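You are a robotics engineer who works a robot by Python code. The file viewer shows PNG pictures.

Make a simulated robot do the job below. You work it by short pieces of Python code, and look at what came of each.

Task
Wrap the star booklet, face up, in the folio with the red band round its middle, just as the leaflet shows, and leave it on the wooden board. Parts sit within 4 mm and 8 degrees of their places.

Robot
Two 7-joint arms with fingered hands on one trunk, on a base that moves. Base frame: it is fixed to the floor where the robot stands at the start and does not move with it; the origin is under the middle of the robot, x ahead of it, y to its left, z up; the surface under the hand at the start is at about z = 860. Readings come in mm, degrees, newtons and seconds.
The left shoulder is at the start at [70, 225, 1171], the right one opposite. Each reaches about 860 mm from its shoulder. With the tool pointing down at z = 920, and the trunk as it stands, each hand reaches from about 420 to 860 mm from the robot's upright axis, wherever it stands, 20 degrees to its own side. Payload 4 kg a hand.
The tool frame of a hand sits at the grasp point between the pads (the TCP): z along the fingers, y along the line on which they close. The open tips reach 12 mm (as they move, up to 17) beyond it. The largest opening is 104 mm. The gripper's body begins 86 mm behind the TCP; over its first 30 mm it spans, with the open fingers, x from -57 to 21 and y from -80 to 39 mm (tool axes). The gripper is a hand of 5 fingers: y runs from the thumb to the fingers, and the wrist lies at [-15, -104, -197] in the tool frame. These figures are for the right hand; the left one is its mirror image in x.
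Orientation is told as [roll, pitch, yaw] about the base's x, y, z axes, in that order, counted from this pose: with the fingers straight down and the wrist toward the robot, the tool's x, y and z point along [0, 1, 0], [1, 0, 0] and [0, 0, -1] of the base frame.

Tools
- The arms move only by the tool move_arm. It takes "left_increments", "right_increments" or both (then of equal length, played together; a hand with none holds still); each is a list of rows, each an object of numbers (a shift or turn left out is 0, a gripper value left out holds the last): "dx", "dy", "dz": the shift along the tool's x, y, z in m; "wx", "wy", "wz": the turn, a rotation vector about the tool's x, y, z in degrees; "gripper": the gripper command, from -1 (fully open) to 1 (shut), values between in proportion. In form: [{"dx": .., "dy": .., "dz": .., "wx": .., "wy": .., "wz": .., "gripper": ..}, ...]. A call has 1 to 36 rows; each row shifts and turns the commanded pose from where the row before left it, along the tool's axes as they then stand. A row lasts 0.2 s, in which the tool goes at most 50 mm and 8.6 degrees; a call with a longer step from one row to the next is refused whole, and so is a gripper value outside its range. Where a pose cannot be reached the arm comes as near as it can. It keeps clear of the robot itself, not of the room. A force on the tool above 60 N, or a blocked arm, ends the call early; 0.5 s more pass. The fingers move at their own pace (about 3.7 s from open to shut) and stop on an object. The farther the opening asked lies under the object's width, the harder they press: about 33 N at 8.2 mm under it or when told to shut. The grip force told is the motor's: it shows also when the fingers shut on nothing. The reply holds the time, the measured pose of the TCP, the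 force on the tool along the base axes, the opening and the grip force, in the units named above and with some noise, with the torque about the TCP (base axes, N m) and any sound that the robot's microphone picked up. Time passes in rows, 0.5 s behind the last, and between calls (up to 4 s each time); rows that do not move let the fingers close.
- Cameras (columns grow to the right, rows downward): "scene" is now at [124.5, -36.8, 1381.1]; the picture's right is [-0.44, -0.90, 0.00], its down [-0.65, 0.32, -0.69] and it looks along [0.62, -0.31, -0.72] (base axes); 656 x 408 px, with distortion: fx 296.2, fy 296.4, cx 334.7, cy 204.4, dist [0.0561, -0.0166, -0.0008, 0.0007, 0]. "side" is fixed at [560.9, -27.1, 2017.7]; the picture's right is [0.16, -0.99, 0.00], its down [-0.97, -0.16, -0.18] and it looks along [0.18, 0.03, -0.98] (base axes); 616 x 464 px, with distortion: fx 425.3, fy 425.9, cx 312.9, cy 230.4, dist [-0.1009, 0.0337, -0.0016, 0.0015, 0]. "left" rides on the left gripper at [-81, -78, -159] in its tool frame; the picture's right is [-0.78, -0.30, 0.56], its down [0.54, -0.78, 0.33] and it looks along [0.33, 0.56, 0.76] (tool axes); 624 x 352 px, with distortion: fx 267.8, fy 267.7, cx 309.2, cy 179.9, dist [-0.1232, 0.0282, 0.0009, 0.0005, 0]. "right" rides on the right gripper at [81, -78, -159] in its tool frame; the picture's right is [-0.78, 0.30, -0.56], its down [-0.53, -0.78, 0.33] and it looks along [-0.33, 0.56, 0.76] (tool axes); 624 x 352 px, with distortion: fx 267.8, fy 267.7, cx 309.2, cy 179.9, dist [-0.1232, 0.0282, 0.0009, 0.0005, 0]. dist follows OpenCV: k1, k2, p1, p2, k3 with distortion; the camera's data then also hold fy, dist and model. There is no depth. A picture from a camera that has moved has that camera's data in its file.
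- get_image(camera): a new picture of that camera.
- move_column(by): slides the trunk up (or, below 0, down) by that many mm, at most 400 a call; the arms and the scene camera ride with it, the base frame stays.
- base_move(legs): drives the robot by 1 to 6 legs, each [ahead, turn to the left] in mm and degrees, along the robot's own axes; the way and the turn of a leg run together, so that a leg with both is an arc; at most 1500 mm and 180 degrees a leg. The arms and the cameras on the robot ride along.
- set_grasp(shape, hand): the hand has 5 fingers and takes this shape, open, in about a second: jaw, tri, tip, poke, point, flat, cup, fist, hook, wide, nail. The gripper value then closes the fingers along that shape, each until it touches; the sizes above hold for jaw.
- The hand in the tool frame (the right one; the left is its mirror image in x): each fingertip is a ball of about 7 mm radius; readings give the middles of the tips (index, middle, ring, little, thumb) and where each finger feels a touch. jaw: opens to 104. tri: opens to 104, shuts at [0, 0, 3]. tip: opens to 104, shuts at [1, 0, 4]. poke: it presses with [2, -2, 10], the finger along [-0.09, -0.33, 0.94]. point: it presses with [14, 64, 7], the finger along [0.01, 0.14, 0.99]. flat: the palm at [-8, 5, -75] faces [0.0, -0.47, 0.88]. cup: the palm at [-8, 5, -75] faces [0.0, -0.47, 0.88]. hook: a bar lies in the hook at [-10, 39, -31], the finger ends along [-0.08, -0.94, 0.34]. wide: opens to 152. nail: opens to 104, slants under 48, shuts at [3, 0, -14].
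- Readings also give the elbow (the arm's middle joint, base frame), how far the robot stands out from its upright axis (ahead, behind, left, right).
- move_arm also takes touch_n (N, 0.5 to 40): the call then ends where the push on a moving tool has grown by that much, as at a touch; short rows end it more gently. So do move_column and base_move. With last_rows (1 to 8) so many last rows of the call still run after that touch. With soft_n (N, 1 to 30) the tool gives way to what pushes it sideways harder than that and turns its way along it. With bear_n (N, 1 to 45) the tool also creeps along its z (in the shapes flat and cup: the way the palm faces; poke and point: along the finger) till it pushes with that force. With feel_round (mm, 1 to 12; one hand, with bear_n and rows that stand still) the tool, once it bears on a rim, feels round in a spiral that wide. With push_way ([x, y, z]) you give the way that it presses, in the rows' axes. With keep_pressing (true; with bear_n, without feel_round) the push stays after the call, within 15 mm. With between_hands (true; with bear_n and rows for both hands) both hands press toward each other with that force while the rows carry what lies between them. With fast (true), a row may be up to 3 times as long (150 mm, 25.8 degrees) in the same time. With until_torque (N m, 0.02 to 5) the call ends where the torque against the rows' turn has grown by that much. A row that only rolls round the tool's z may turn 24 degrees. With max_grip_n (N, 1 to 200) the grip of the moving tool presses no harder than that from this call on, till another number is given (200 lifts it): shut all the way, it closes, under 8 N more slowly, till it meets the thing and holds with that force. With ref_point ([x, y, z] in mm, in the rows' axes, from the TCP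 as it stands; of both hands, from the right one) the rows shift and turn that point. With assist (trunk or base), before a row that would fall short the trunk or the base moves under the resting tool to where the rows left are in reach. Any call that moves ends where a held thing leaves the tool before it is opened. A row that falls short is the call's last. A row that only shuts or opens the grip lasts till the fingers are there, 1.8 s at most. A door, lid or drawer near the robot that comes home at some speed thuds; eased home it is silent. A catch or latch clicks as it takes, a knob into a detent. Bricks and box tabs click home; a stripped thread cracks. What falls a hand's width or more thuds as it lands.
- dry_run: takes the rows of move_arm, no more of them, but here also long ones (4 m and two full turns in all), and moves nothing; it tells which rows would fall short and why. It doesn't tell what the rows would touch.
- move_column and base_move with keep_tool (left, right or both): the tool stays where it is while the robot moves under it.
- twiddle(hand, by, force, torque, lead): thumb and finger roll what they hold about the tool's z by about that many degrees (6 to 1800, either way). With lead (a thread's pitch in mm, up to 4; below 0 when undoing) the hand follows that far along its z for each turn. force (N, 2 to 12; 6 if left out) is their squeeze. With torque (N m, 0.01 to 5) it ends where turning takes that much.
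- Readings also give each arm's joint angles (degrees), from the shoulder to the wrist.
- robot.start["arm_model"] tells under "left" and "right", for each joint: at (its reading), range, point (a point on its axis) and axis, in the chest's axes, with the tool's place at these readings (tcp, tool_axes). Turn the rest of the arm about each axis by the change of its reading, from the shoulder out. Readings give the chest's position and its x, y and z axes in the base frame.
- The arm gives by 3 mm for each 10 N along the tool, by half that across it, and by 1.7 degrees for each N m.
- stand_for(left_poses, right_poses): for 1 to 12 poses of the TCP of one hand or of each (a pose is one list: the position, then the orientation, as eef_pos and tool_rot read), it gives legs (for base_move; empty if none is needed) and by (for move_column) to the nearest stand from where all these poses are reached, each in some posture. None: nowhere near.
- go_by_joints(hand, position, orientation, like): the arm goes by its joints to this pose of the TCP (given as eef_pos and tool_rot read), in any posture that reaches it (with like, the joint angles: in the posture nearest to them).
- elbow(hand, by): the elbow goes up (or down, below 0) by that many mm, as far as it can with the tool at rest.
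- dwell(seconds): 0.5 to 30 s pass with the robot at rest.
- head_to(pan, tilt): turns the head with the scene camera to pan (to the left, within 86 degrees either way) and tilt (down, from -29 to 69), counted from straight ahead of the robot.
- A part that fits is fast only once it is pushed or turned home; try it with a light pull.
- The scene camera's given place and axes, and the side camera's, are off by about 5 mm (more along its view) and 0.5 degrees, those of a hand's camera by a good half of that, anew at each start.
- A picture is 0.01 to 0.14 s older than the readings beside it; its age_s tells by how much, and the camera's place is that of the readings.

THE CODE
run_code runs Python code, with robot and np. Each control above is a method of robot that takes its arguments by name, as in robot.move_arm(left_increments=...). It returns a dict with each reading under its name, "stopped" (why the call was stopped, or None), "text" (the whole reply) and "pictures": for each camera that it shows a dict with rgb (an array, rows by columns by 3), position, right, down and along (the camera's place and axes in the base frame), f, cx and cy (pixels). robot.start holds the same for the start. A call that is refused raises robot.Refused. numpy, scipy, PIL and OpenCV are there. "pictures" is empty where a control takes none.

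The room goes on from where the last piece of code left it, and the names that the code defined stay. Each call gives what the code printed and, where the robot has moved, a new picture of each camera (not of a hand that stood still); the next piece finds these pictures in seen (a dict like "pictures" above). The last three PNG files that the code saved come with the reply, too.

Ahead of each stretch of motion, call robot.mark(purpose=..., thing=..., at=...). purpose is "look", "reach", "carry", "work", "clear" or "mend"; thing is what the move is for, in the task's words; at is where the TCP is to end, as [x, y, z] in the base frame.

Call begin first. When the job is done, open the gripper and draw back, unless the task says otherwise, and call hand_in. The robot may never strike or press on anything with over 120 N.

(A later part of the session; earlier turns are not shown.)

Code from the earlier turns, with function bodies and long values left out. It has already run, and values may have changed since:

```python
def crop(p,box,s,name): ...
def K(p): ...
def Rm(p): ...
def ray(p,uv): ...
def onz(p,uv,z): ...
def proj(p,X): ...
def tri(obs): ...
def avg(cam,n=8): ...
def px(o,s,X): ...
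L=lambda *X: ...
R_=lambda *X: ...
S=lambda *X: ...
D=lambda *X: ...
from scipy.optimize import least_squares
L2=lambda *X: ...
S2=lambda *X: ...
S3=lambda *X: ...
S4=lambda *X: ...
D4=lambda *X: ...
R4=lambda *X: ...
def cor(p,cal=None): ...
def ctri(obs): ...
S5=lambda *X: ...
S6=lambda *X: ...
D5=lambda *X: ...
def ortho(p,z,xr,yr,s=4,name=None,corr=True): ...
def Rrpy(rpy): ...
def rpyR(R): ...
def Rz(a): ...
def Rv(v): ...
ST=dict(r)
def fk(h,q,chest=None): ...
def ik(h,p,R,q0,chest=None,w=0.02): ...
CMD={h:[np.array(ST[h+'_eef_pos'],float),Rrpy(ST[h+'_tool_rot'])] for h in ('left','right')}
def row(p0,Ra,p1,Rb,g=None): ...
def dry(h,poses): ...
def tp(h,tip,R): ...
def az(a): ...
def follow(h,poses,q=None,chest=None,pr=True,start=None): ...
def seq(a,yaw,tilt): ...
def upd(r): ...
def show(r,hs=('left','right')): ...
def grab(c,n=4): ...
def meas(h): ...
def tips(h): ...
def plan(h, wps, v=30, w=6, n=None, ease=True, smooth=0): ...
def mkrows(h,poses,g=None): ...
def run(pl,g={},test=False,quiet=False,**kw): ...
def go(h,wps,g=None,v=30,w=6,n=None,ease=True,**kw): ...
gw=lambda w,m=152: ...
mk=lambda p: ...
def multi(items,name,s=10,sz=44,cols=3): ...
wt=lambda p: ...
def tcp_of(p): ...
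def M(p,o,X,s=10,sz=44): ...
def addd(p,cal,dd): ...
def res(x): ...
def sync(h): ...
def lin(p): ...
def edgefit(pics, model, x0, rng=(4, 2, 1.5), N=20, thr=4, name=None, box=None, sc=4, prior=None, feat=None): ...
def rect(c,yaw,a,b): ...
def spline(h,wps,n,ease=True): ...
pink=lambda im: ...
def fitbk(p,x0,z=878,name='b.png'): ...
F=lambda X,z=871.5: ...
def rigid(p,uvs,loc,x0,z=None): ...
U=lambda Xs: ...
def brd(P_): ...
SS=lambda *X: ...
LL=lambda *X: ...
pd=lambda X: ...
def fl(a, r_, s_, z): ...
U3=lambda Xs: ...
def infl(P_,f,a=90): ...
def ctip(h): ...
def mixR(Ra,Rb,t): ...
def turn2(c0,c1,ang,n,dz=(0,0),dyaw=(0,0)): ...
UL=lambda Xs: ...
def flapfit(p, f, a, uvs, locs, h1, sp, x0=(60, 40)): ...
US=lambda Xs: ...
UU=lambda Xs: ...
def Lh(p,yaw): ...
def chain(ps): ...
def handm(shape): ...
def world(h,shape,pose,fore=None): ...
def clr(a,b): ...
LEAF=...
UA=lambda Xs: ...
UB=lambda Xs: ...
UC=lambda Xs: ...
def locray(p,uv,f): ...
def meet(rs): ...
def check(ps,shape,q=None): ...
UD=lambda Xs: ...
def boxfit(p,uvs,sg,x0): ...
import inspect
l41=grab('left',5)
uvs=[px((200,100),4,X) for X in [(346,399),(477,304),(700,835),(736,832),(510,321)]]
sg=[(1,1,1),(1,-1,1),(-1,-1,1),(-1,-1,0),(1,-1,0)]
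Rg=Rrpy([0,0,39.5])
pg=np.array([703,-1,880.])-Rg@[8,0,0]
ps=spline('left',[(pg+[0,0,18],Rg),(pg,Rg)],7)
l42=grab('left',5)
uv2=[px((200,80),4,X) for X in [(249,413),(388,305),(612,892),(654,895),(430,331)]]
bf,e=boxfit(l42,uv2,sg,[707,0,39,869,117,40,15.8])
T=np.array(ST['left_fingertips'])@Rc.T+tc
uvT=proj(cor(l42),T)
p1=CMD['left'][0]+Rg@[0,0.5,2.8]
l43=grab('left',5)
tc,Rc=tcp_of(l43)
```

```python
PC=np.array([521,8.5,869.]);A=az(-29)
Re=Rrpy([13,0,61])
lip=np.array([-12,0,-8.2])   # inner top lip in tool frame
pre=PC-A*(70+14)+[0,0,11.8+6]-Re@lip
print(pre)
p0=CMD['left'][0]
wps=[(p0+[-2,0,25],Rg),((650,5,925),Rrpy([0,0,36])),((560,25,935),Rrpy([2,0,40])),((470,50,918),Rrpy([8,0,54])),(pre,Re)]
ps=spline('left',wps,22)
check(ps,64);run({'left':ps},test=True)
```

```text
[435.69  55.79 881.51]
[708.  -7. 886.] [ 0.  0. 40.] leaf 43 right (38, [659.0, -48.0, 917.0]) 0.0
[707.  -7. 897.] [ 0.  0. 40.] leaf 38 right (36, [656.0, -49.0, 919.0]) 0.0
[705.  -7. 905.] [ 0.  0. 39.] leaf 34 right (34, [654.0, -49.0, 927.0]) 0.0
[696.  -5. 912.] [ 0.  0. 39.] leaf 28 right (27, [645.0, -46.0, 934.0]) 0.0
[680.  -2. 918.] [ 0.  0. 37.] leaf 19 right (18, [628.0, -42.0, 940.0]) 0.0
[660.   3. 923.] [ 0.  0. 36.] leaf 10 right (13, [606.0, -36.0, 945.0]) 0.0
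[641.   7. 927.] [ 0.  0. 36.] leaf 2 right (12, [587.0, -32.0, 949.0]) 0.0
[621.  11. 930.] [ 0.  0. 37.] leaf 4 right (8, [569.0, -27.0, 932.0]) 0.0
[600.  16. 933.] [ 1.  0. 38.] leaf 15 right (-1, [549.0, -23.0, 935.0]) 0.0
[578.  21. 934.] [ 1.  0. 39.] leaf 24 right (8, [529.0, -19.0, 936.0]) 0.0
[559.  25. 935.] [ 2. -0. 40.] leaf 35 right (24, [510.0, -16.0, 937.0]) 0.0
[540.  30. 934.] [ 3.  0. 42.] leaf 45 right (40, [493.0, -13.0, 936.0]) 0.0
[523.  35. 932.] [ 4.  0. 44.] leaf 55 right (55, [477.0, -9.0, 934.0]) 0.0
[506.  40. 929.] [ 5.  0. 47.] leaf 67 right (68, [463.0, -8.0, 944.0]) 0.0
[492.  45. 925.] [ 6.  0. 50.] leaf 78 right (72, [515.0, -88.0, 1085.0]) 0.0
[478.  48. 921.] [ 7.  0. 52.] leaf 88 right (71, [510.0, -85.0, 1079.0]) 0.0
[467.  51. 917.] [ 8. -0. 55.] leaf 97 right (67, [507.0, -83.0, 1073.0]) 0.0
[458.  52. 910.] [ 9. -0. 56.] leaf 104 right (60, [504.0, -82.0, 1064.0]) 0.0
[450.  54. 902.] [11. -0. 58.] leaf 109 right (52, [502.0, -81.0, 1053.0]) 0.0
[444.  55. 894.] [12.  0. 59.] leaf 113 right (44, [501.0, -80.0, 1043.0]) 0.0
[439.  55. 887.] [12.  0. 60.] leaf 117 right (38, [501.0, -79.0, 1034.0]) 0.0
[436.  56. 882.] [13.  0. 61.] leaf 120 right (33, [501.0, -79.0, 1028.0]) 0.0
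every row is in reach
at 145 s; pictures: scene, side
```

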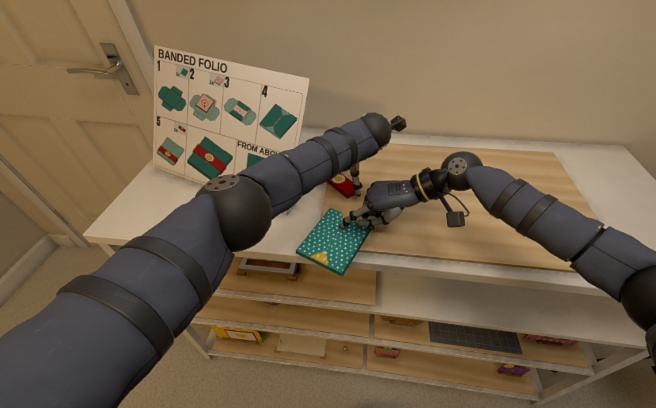

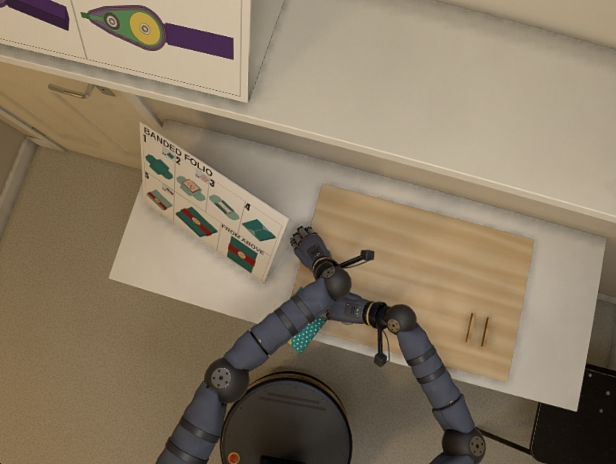

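```python
BANDM=np.array([(x,y,-1.5,8.) for x in(-6,8,22) for y in np.linspace(-52,52,9)])
Rw=world('right','point',meas('right'),np.array(ST['right_elbow'])-[0,0,30])
HL=handm(64).copy();HL[:,0]*=-1;HL=np.vstack([HL,BANDM])
from scipy.spatial import cKDTree
print(LEAF.shape,Rw.shape,HL.shape,np.unique(LEAF[:,3]))
def cl2(p,R):
    m=HL.copy();m[:,:3]=m[:,:3]@R.T+p
    d=lambda b:(np.linalg.norm(m[:,None,:3]-b[None,:,:3],axis=2)-m[:,None,3]-b[None,:,3]).min()
    return d(LEAF[LEAF[:,1]<220]),d(Rw),(m[:,2]-m[:,3]).min()-882
from scipy.optimize import minimize
for x in range(700,470,-20):
    def f(v):
        c=cl2(np.array([x,v[0],v[1]]),Rrpy([v[2],0,v[3]]));return -min(min(c[:2]),c[2]+15,40)+0.001*(v[3]-40)**2+0.004*v[2]**2+0.0005*(v[1]-905)**2
    s=min([minimize(f,x0,method='Nelder-Mead',options=dict(maxfev=400,initial_simplex=np.array(x0)+np.vstack([np.zeros(4),np.eye(4)*10]))) for x0 in ([5,910,0,20],[25,915,0,0])],key=lambda s:s.fun)
    print(x,s.x.round(),np.round(cl2(np.array([x,s.x[0],s.x[1]]),Rrpy([s.x[2],0,s.x[3]]))))
```

```text
(500, 4) (160, 4) (159, 4) [3.]
700 [  1. 916.  11.  13.] [40. 40. 25.]
680 [ -5. 923.   9.  -0.] [40. 40. 32.]
660 [ -4. 929.   9.  -4.] [40. 40. 39.]
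640 [  1. 938.   8. -13.] [40. 40. 48.]
620 [ 13. 940.  11. -16.] [40. 40. 49.]
600 [ 15. 946.   9. -15.] [40. 40. 55.]
580 [ 17. 950.   6. -13.] [40. 40. 60.]
560 [ 29. 973.  -1.  25.] [40. 51. 83.]
540 [ 41. 934.  -0.  35.] [40. 40. 45.]
520 [ 53. 915.   0.  40.] [43. 50. 25.]
500 [ 25. 915.  -0.  40.] [74. 41. 25.]
480 [ 24. 915.   0.  40.] [90. 53. 25.]
at 145 s; pictures: none, as the robot has not moved
```

```python
wps=[(p0+[-1,0,16],Rg),((692,-4,915),Rrpy([4,0,25])),((650,1,930),Rrpy([6,0,6])),((600,22,944),Rrpy([5,0,6])),((550,42,942),Rrpy([4,0,20])),((490,54,926),Rrpy([8,0,43])),((443,57,902),Rrpy([12,0,58])),(pre,Re)]
ps=spline('left',wps,30)
check(ps,64);print([np.round(cl2(a,b)).tolist() for a,b in ps]);run({'left':ps},test=True)
```

```text
[708.  -7. 887.] [ 0.  0. 40.] leaf 42 right (36, [658.0, -48.0, 918.0]) 0.0
[707.  -7. 895.] [ 0. -0. 39.] leaf 39 right (34, [656.0, -49.0, 917.0]) 0.0
[706.  -7. 900.] [ 0. -0. 38.] leaf 37 right (32, [654.0, -48.0, 922.0]) 0.0
[703.  -6. 905.] [ 1. -0. 36.] leaf 35 right (30, [650.0, -45.0, 927.0]) 0.0
[700.  -5. 909.] [ 2. -0. 32.] leaf 33 right (28, [644.0, -41.0, 931.0]) 0.0
[695.  -5. 913.] [ 3. -0. 28.] leaf 32 right (26, [638.0, -37.0, 934.0]) 0.0
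[690.  -4. 916.] [ 4.  0. 24.] leaf 31 right (26, [630.0, -32.0, 938.0]) 0.0
[684.  -3. 920.] [ 5.  0. 19.] leaf 29 right (28, [622.0, -26.0, 941.0]) 0.0
[676.  -2. 922.] [ 5. -0. 13.] leaf 29 right (29, [612.0, -20.0, 944.0]) 0.0
[666.  -1. 925.] [ 6. -0.  9.] leaf 29 right (31, [601.0, -13.0, 947.0]) 0.0
[653.   1. 929.] [ 6. -0.  6.] leaf 29 right (31, [590.0, -7.0, 931.0]) 0.0
[634.   6. 936.] [ 6. -0.  6.] leaf 23 right (24, [571.0, -0.0, 938.0]) 0.0
[609.  18. 943.] [ 5. -0.  6.] leaf 13 right (32, [545.0, 11.0, 945.0]) 0.0
[589.  26. 944.] [5. 0. 7.] leaf 11 right (42, [526.0, 19.0, 946.0]) 0.0
[574.  33. 943.] [ 4. -0. 11.] leaf 16 right (50, [511.0, 21.0, 945.0]) 0.0
[560.  39. 943.] [ 4. -0. 16.] leaf 23 right (57, [499.0, 21.0, 945.0]) 0.0
[547.  43. 942.] [ 4.  0. 21.] leaf 34 right (64, [487.0, 20.0, 944.0]) 0.0
[534.  46. 940.] [ 4.  0. 26.] leaf 43 right (71, [477.0, 18.0, 942.0]) 0.0
[523.  49. 937.] [ 5.  0. 30.] leaf 50 right (76, [468.0, 17.0, 939.0]) 0.0
[513.  51. 934.] [ 6.  0. 34.] leaf 56 right (82, [460.0, 15.0, 936.0]) 0.0
[502.  53. 930.] [ 7.  0. 39.] leaf 64 right (84, [501.0, -84.0, 1089.0]) 0.0
[492.  54. 927.] [ 8.  0. 42.] leaf 73 right (80, [501.0, -84.0, 1083.0]) 0.0
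[481.  55. 923.] [ 9. -0. 46.] leaf 82 right (75, [501.0, -84.0, 1078.0]) 0.0
[470.  56. 919.] [10. -0. 50.] leaf 92 right (71, [500.0, -83.0, 1072.0]) 0.0
[459.  56. 914.] [10.  0. 53.] leaf 101 right (66, [499.0, -82.0, 1066.0]) 0.0
[451.  57. 909.] [11.  0. 55.] leaf 108 right (61, [498.0, -81.0, 1060.0]) 0.0
[445.  57. 904.] [12.  0. 57.] leaf 113 right (55, [499.0, -80.0, 1053.0]) 0.0
[441.  57. 897.] [12. -0. 59.] leaf 117 right (49, [499.0, -79.0, 1045.0]) 0.0
[438.  56. 889.] [13. -0. 60.] leaf 119 right (41, [500.0, -79.0, 1036.0]) 0.0
[436.  56. 882.] [13.  0. 61.] leaf 120 right (35, [501.0, -79.0, 1028.0]) 0.0
[[42.0, 36.0, -3.0], [39.0, 34.0, 5.0], [37.0, 32.0, 10.0], [35.0, 30.0, 15.0], [33.0, 28.0, 19.0], [32.0, 26.0, 23.0], [31.0, 26.0, 26.0], [29.0, 28.0, 30.0], [29.0, 29.0, 32.0], [29.0, 31.0, 35.0], [29.0, 31.0, 39.0], [23.0, 24.0, 45.0], [13.0, 29.0, 53.0], [11.0, 35.0, 54.0], [16.0, 39.0, 54.0], [23.0, 44.0, 53.0], [34.0, 48.0, 52.0], [43.0, 52.0, 50.0], [50.0, 56.0, 47.0], [56.0, 60.0, 44.0], [64.0, 65.0, 40.0], [73.0, 71.0, 36.0], [82.0, 75.0, 32.0], [92.0, 71.0, 28.0], [101.0, 66.0, 24.0], [108.0, 61.0, 19.0], [113.0, 55.0, 13.0], [117.0, 49.0, 7.0], [119.0, 41.0, -2.0], [120.0, 35.0, -9.0]]
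every row is in reach
at 145 s; pictures: scene, side
```

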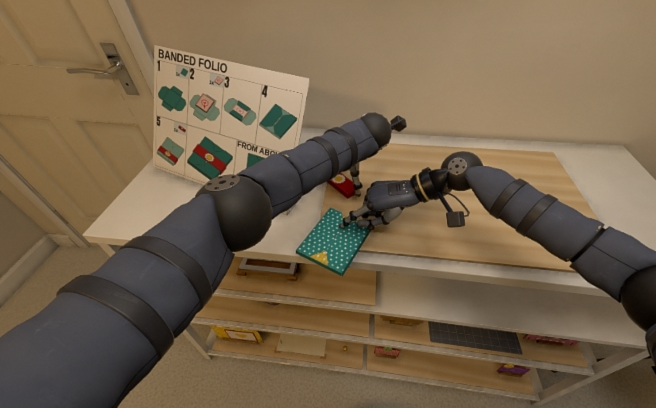

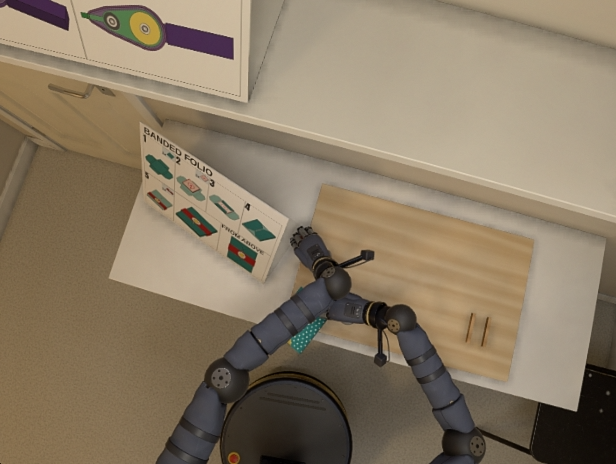

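```python
wps=[(p0+[-1,0,16],Rg),((692,-3,915),Rrpy([4,0,24])),((650,1,931),Rrpy([7,0,3])),((600,14,946),Rrpy([7,0,0])),((550,30,944),Rrpy([6,0,16])),((490,50,926),Rrpy([8,0,42])),((443,57,902),Rrpy([12,0,58])),(pre,Re)]
PS=spline('left',wps,32)
C=np.array([cl2(a,b) for a,b in PS]);print(C[:,:2].round().T)
if C[:,:2].min()>20:
    robot.mark(purpose='carry',thing='red band',at=pre.round().tolist())
    r=run({'left':PS[:5]})
    l44=grab('left',5);crop(l44,(200,100,480,352),4,'a.png')
```

```text
[[ 42.  39.  37.  35.  33.  32.  31.  29.  29.  29.  30.  31.  28.  25.
   25.  25.  32.  38.  46.  53.  58.  63.  69.  76.  85.  94. 102. 109.
  114. 117. 119. 120.]
 [ 36.  34.  32.  30.  28.  27.  27.  28.  30.  31.  34.  31.  27.  29.
   33.  34.  37.  40.  45.  49.  53.  58.  64.  70.  74.  70.  66.  60.
   55.  49.  41.  35.]]
stopped: None t 146.7
left_eef_pos: [703.1, -5.9, 906.4]
left_tool_rot: [2.0, -0.1, 32.7]
left_ft_force: [-0.4, 0.4, -0.5]
left_ft_torque: [-0.01, -0.01, -0.05]
left_grip_width: 116.2
left_grip_force: 9.9
left_fingertips: [[-6.4, 64.5, -1.1], [11.2, 62.8, 0.9], [27.3, 62.3, -2.1], [42.9, 57.0, -19.0], [0.1, -65.4, -1.5]]
left_touch: [[-6.8, 58.0, -9.0], [10.3, 57.9, 0.6], [26.8, 57.9, -4.1], -, [-0.4, -58.4, -8.6]]
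left_joint angles: [79.9, -7.2, -82.5, 41.8, 39.8, -85.0, 83.0]
left joints allow a turn about the tool's z of: [100.0, -10.0]
chest position: [0.1, -0.7, 1172.9]
left cmd [700.61  -5.11 908.01] [ 1.9  -0.1  32.77]
at 147 s; pictures: scene, right, left, side, a.png
```

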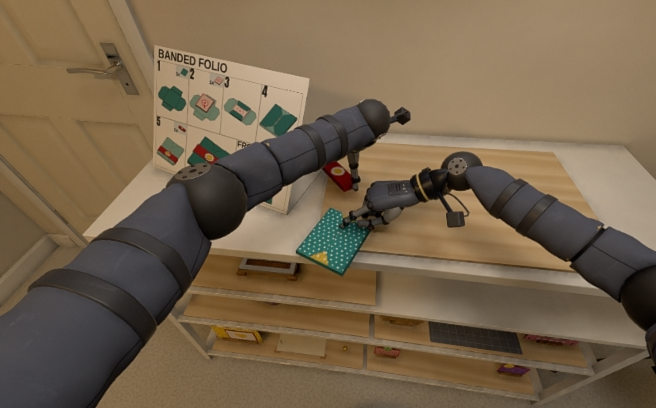

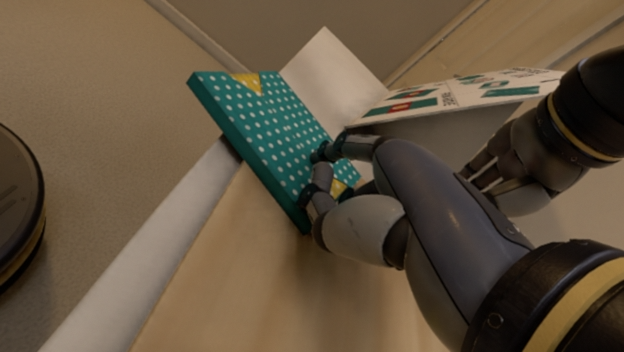

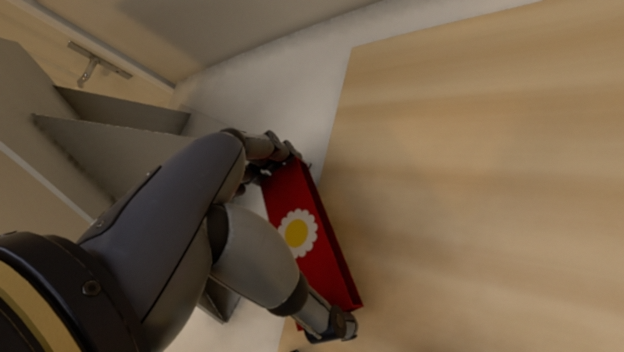

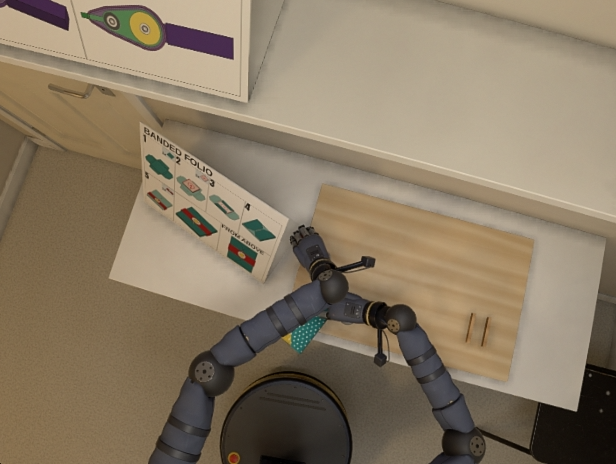

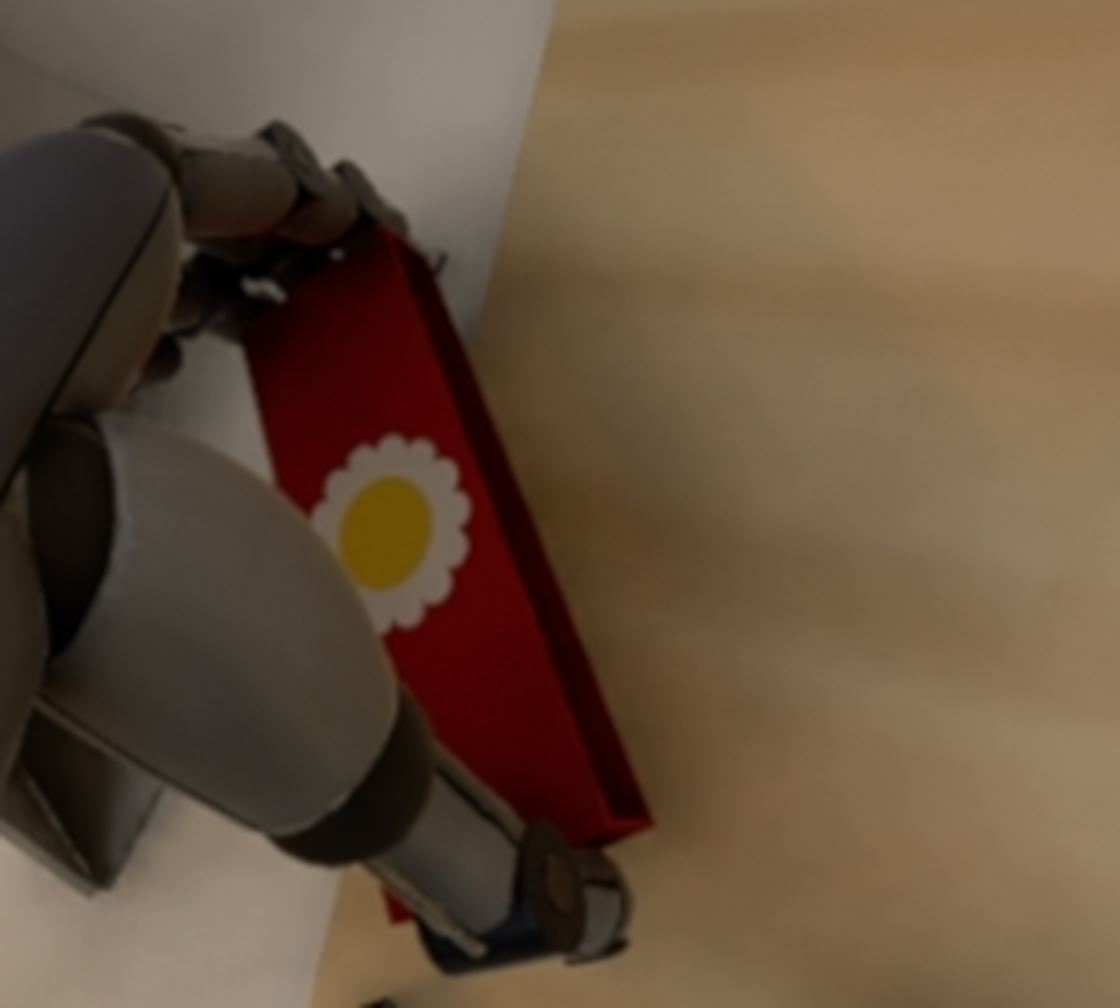

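```python
r=run({'left':PS[5:-2]})
l45=grab('left',6);r45=grab('right',6);sc45=grab('scene',6)
crop(l45,(220,80,560,352),4,'a.png');crop(r45,(120,10,340,190),6,'b.png');crop(sc45,(250,190,390,300),8,'c.png')
tc,Rc=tcp_of(l45);print(tc,rpyR(Rc))
```

```text
stopped: None t 152.9
left_eef_pos: [442.9, 54.1, 896.2]
left_tool_rot: [12.2, -0.2, 59.1]
left_ft_force: [-0.5, 0.0, -0.4]
left_ft_torque: [0.02, -0.01, -0.01]
left_grip_width: 116.2
left_grip_force: 10.3
left_fingertips: [[-6.4, 64.7, -0.1], [10.4, 62.8, 2.2], [26.6, 61.9, -0.5], [42.9, 57.0, -19.0], [0.4, -64.5, -1.8]]
left_touch: [[-5.3, 56.7, -7.8], [9.5, 57.0, 2.4], [27.0, 56.7, -3.4], -, [0.0, -59.2, -8.8]]
left_joint angles: [91.0, 7.8, -105.0, 99.3, 79.2, -113.0, 145.8]
left joints allow a turn about the tool's z of: [300.0, -60.0]
chest position: [-0.1, -0.1, 1171.0]
left cmd [440.44  56.85 897.28] [12.31 -0.01 59.01]
[438.63  54.57 895.87] [12.17 -0.12 59.14]
at 153 s; pictures: scene, left, side, a.png, b.png, c.png
```

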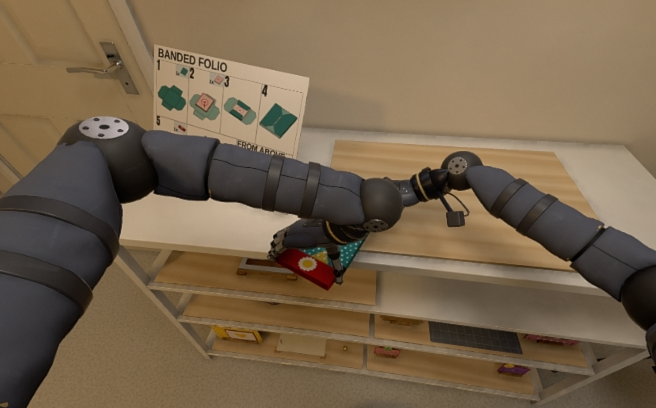

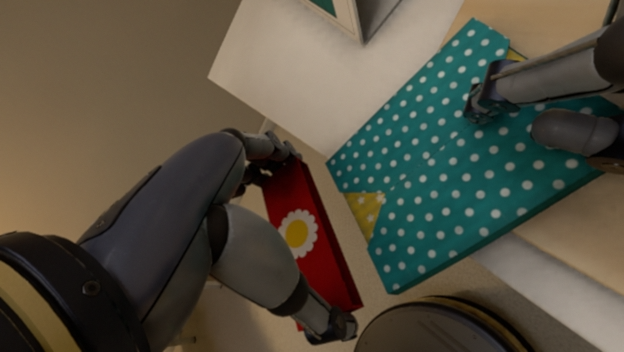

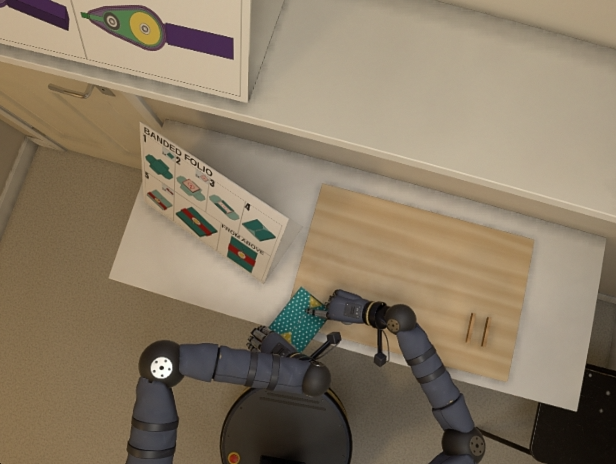

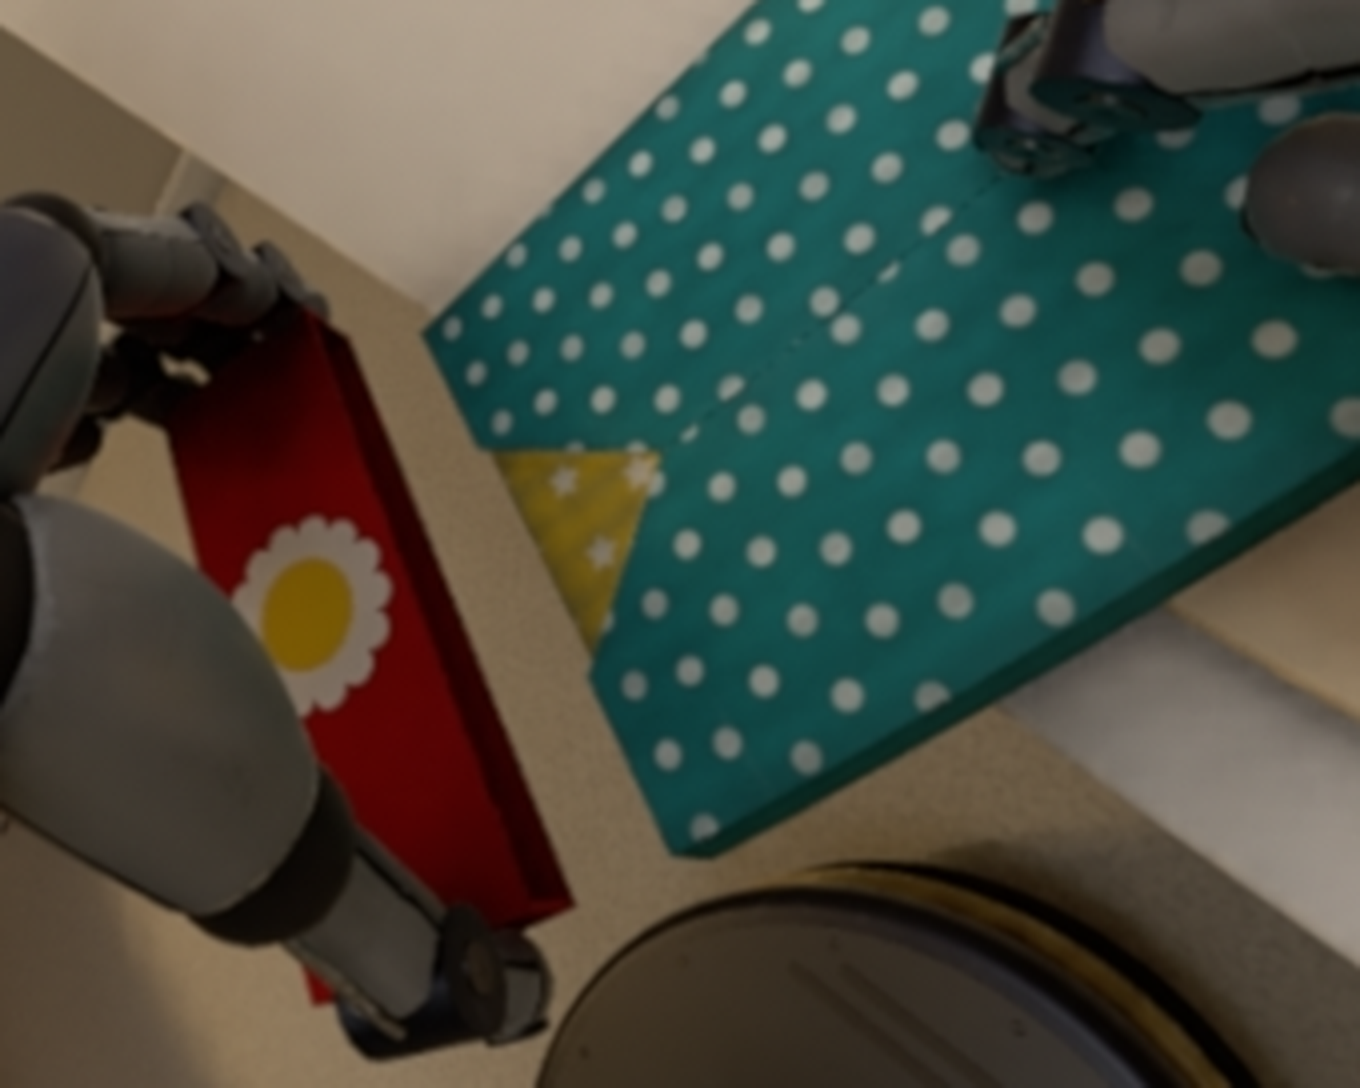

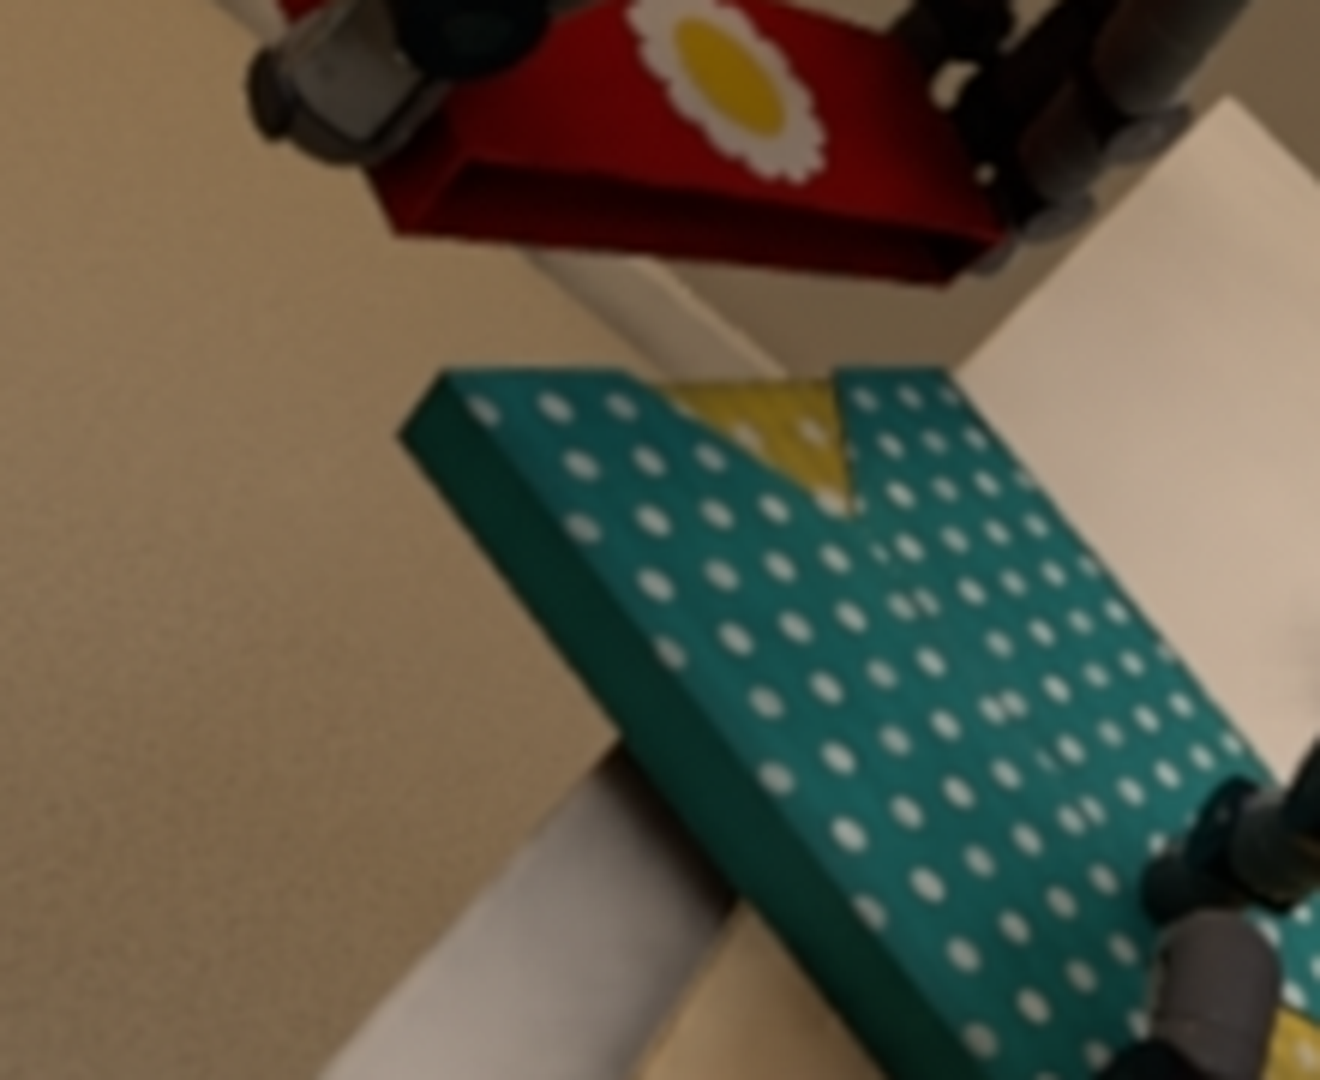

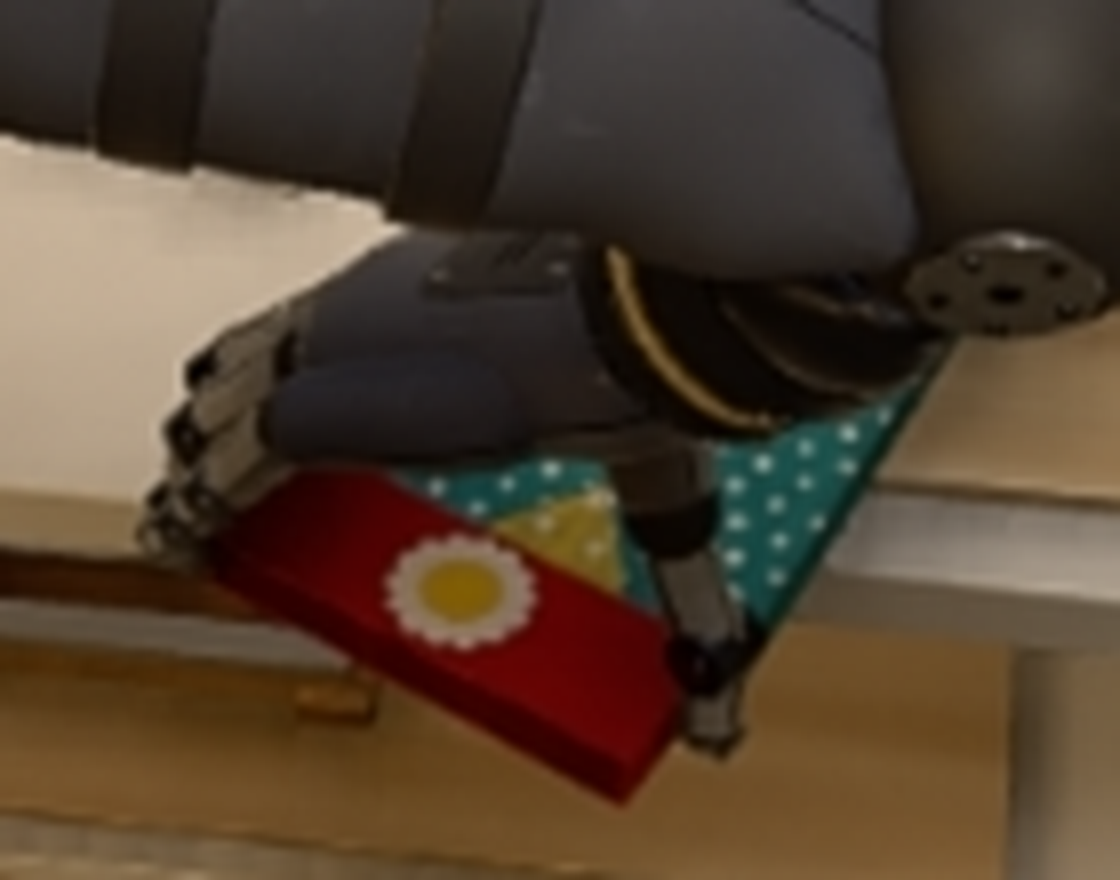

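```python
L_=lambda X:px((220,80),4,X);R_=lambda X:px((120,10),6,X)
Lp=dict(t1=L_((421,333)),s1=L_((479,446)),se=L_((661,453)),s2=L_((588,678)),t2=L_((672,854)),b2=L_((709,858)),ft1=np.array([472.,17]),fs1=np.array([510.,41]),Bft=L_((310,313)),Bfb=L_((349,339)),Bnt=L_((531,905)),Bnb=L_((576,906)),Bnr=L_((314,1006)))
Rp=dict(t2=R_((446,369)),b2=R_((396,434)),s2=R_((621,370)),se=R_((853,518)),s1=R_((838,368)),t1=R_((946,368)),Bnt=R_((460,150)),Bnb=R_((395,236)),Bft=R_((1008,234)),Bfb=R_((946,289)))
multi([(l45,Lp[k],list(Lp.values())) for k in ['t1','s1','se','s2','t2','ft1','fs1','Bft','Bnt','Bnr']],'a.png',s=12,sz=30,cols=4)
multi([(r45,Rp[k],list(Rp.values())) for k in ['t2','s2','se','s1','t1','Bnt','Bnb','Bft']],'b.png',s=12,sz=30,cols=4)
```

```text
at 153 s; pictures: a.png, b.png
```

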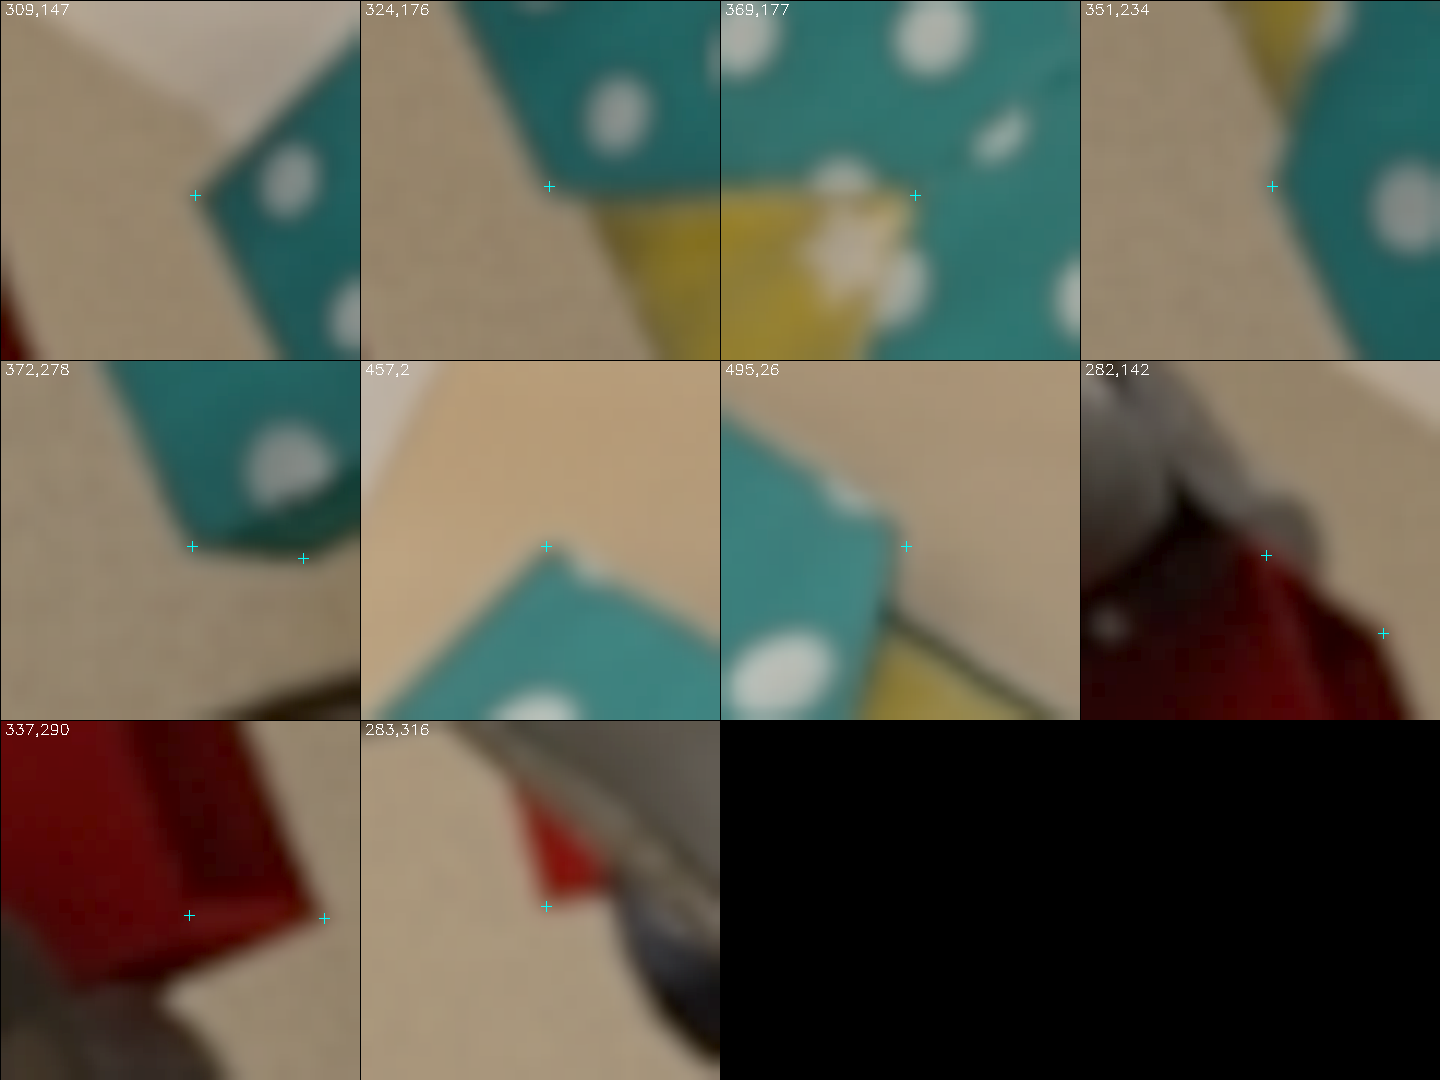

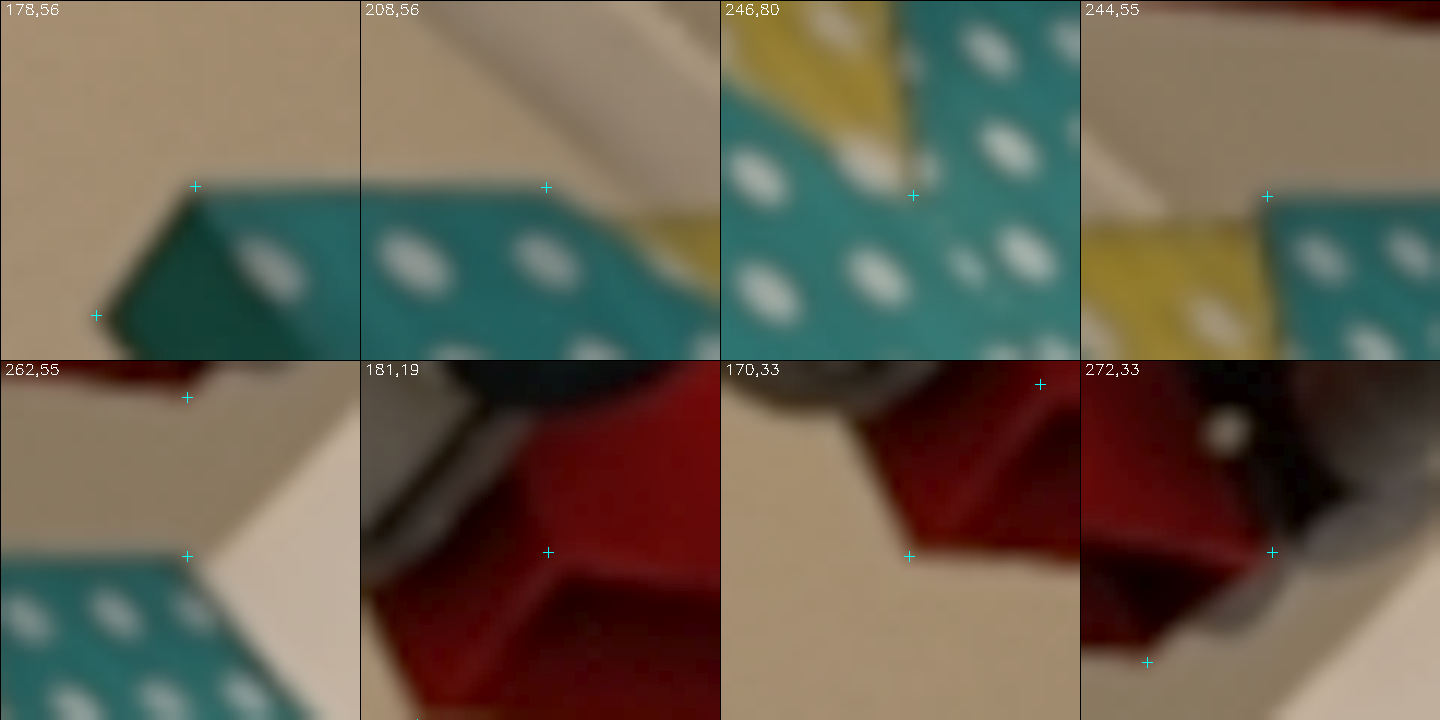

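```python
Lp['s1']=Lp['s1']+[.3,1.1];Lp['ft1']=np.array([472.5,16.3]);Lp['fs1']=np.array([509.6,39.2]);Lp['Bft']=np.array([296.2,156.6]);Lp['Bnt']=np.array([351.7,306.2]);Lp['b2']=Lp['b2']+[.7,.4];Rp['Bnt']=Rp['Bnt']+[.3,.8]
PK=dict(t1=(-53.5,-70,11),s1=(-23.5,-70,10.3),se=(0,-40,9.7),s2=(23.5,-70,10.3),t2=(53.5,-70,11),b2=(55,-70,-.8),ft1=(-53.5,70,11),fs1=(-23.5,70,10.3))
ks=list(PK);fl,e=rigid(l45,[Lp[k] for k in ks],[PK[k] for k in ks],[521,8,-119,870]);print(fl,e)
ks=ks[:6];fr,e=rigid(r45,[Rp[k] for k in ks],[PK[k] for k in ks],[521,8,-119,870]);print(fr,e)
from scipy import ndimage as ni
def dots(p,f):
    im=p['rgb'].astype(float);teal=(im[...,1]>im[...,0]*1.5)&(im[...,2]>im[...,0]*1.4)
    hole=ni.binary_fill_holes(teal)&~teal;lb,n=ni.label(hole);o=[]
    rr=(im[...,0]/255)**2.2
    for i in range(1,n+1):
        m=ni.binary_dilation(lb==i,iterations=1)
        if (lb==i).sum()<5 or (lb==i).sum()>200: continue
        w=np.clip(rr-np.median(rr[ni.binary_dilation(m)&~m]),0,None)*m
        c=np.array(ni.center_of_mass(w))[::-1];W=onz(cor(p),c,f[3]+10.3);l=(W-[f[0],f[1],f[3]])@Rz(f[2])
        if 5<abs(l[0])<50 and abs(l[1])<67:o.append((*c,*l[:2]))
    return np.array(o)
dl=dots(l45,fl);dr=dots(r45,fr);print(len(dl),len(dr))
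D=np.linalg.norm(dl[:,None,2:]-dr[None,:,2:],axis=2);M=[(i,D[i].argmin()) for i in range(len(dl)) if D[i].min()<4.5];print(len(M),np.round([D[i,j] for i,j in M],1))
def mv(q,x):
    q=dict(q);R=Rv(x[3:6]);c=np.array([480,30,880.]);q['position']=c+R@(q['position']-c)+x[:3]
    for k in('right','down','along'):q[k]=R@q[k]
    return q
def tri2(qa,qb,ua,ub):
    da=ray(qa,ua);db=ray(qb,ub);da=da/np.linalg.norm(da);db=db/np.linalg.norm(db)
    t=np.linalg.lstsq(np.c_[da,-db],qb['position']-qa['position'],rcond=None)[0];Pa=qa['position']+t[0]*da;Pb=qb['position']+t[1]*db
    n=np.cross(da,db);return (Pa+Pb)/2,(Pa-Pb)@n/np.linalg.norm(n)
ql=cor(l45);qr0=cor(r45)
pairs=[(dl[i,:2],dr[j,:2]) for i,j in M]
def f(x):
    q=mv(qr0,x);T=[tri2(ql,q,a,b) for a,b in pairs]
    return np.concatenate([[t[1]/.1 for t in T],[tri2(ql,q,Lp[k],Rp[k])[1]/.5 for k in Rp],x[:3]/4,x[3:]/.4,[(np.mean([t[0][2] for t in T])-fl[3]-10.3)/.4]])
s=least_squares(f,np.zeros(6),loss='soft_l1');print(s.x,np.median(abs(s.fun)));qr=mv(qr0,s.x)
loc=lambda W,f:(np.array(W)-[f[0],f[1],f[3]])@Rz(f[2])
for k in Rp:
    W,e=tri2(ql,qr,Lp[k],Rp[k]);print(k,loc(W,fl),round(e,2),'tool',(W-tc)@Rc)
DT=np.array([loc(tri2(ql,qr,a,b)[0],fl) for a,b in pairs])
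for sgn in(-1,1):
    m=DT[:,0]*sgn>0;c=np.linalg.lstsq(np.c_[DT[m,:2],np.ones(m.sum())],DT[m,2],rcond=None)[0];print(sgn,c*[100,100,1],np.std(np.c_[DT[m,:2],np.ones(m.sum())]@c-DT[m,2]))
```

```text
[ 518.92    3.18 -118.86  871.01] 0.56
[ 522.31    3.2  -119.75  870.11] 0.99
86 70
68 [2.6 2.6 2.2 2.  2.1 1.5 1.2 1.5 1.8 1.1 1.2 1.4 1.4 1.5 1.1 1.5 0.8 0.8
 1.6 0.9 1.6 1.3 0.9 1.1 1.2 0.5 1.1 0.9 2.  0.5 1.8 1.4 0.6 0.7 1.  1.3
 0.9 1.  0.8 0.5 0.1 0.4 0.3 1.7 0.5 1.5 0.9 1.2 0.7 0.5 0.2 0.9 1.1 1.3
 0.2 0.7 0.5 1.  0.2 0.4 0.6 0.9 0.3 0.5 0.3 0.8 0.4 0.3]
Traceback (most recent call last):
  File "code94", line 32, in <module>
    s=least_squares(f,np.zeros(6),loss='soft_l1');print(s.x,np.median(abs(s.fun)));qr=mv(qr0,s.x)
  File "code94", line 30, in f
    q=mv(qr0,x);T=[tri2(ql,q,a,b) for a,b in pairs]
                   ~~~~^^^^^^^^^^
  File "code94", line 25, in tri2
    t=np.linalg.lstsq(np.c_[da,-db],qb['position']-qa['position'],rcond=None)[0];Pa=qa['position']+t[0]*da;Pb=qb['position']+t[1]*db
      ~~~~~~~~~~~~~~~^^^^^^^^^^^^^^^^^^^^^^^^^^^^^^^^^^^^^^^^^^^^^^^^^^^^^^^^
numpy.linalg.LinAlgError: Incompatible dimensions
at 153 s; pictures: none, as the robot has not moved
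```

```python
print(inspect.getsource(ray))
def tri2(qa,qb,ua,ub):
    da=np.ravel(ray(qa,ua));db=np.ravel(ray(qb,ub));da=da/np.linalg.norm(da);db=db/np.linalg.norm(db)
    t=np.linalg.lstsq(np.c_[da,-db],qb['position']-qa['position'],rcond=None)[0];Pa=qa['position']+t[0]*da;Pb=qb['position']+t[1]*db
    n=np.cross(da,db);return (Pa+Pb)/2,(Pa-Pb)@n/np.linalg.norm(n)
s=least_squares(f,np.zeros(6),loss='soft_l1',diff_step=None,x_scale=1.,jac='3-point');print(s.x,np.median(abs(s.fun)));qr=mv(qr0,s.x)
loc=lambda W,f:(np.array(W)-[f[0],f[1],f[3]])@Rz(f[2])
for k in Rp:
    W,e=tri2(ql,qr,Lp[k],Rp[k]);print(k,loc(W,fl),round(e,2),'tool',(W-tc)@Rc)
DT=np.array([loc(tri2(ql,qr,a,b)[0],fl) for a,b in pairs])
for sgn in(-1,1):
    m=DT[:,0]*sgn>0;c=np.linalg.lstsq(np.c_[DT[m,:2],np.ones(m.sum())],DT[m,2],rcond=None)[0];print(sgn,c*[100,100,1],np.std(np.c_[DT[m,:2],np.ones(m.sum())]@c-DT[m,2]))
```

```text
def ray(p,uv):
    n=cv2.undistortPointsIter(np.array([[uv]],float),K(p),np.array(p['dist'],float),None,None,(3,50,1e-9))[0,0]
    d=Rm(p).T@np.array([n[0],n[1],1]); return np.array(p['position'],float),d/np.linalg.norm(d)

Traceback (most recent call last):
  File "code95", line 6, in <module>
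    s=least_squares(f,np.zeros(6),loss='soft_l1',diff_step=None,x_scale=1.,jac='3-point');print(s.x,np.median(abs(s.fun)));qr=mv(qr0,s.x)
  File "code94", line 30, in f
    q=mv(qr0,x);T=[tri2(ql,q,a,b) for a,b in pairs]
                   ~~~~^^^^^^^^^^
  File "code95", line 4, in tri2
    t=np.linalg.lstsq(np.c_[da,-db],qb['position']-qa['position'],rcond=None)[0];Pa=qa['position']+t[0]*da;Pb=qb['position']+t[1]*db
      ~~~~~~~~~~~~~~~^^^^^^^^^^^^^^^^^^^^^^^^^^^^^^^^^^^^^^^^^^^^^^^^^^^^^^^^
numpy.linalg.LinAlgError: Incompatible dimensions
at 153 s; pictures: none, as the robot has not moved
```

```python
def tri2(qa,qb,ua,ub):
    da=ray(qa,ua)[1];db=ray(qb,ub)[1]
    t=np.linalg.lstsq(np.c_[da,-db],qb['position']-qa['position'],rcond=None)[0];Pa=qa['position']+t[0]*da;Pb=qb['position']+t[1]*db
    n=np.cross(da,db);return (Pa+Pb)/2,(Pa-Pb)@n/np.linalg.norm(n)
s=least_squares(f,np.zeros(6),loss='soft_l1',jac='3-point');print(s.x,np.median(abs(s.fun)));qr=mv(qr0,s.x)
loc=lambda W,f:(np.array(W)-[f[0],f[1],f[3]])@Rz(f[2])
for k in Rp:
    W,e=tri2(ql,qr,Lp[k],Rp[k]);print(k,loc(W,fl),round(e,2),'tool',(W-tc)@Rc)
DT=np.array([loc(tri2(ql,qr,a,b)[0],fl) for a,b in pairs])
for sgn in(-1,1):
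    m=DT[:,0]*sgn>0;c=np.linalg.lstsq(np.c_[DT[m,:2],np.ones(m.sum())],DT[m,2],rcond=None)[0];print(sgn,c*[100,100,1],np.std(np.c_[DT[m,:2],np.ones(m.sum())]@c-DT[m,2]))
```

```text
[-3.77  0.18  0.26 -0.06  0.17  0.16] 0.2743319062786609
t2 [ 53.48 -69.85  10.88] 0.1 tool [-29.65 -58.85   7.78]
b2 [ 55.36 -70.15  -0.06] 0.33 tool [-31.72 -60.76  18.53]
s2 [ 23.59 -69.99  10.18] -0.28 tool [-28.65 -28.98   8.78]
se [ -0.15 -40.59   9.65] 0.87 tool [-56.69  -4.24   3.32]
s1 [-23.02 -69.14  10.97] -0.26 tool [-27.75  17.63   8.26]
t1 [-53.51 -69.21  11.12] -0.65 tool [-26.63  48.1    8.41]
Bnt [ 53.89 -81.95  32.05] -0.31 tool [-13.38 -59.64 -10.37]
Bnb [ 54.54 -84.48  17.89] 0.01 tool [-13.91 -60.41   4.  ]
Bft [-59.65 -77.91  32.97] 0.38 tool [-13.31  53.98 -11.05]
Bfb [-60.67 -81.65  17.45] -0.39 tool [-12.9   54.83   4.92]
-1 [-1.83  0.11  9.78] 0.057293332184748864
1 [2.01 0.04 9.82] 0.02680788309925764
at 153 s; pictures: none, as the robot has not moved
```

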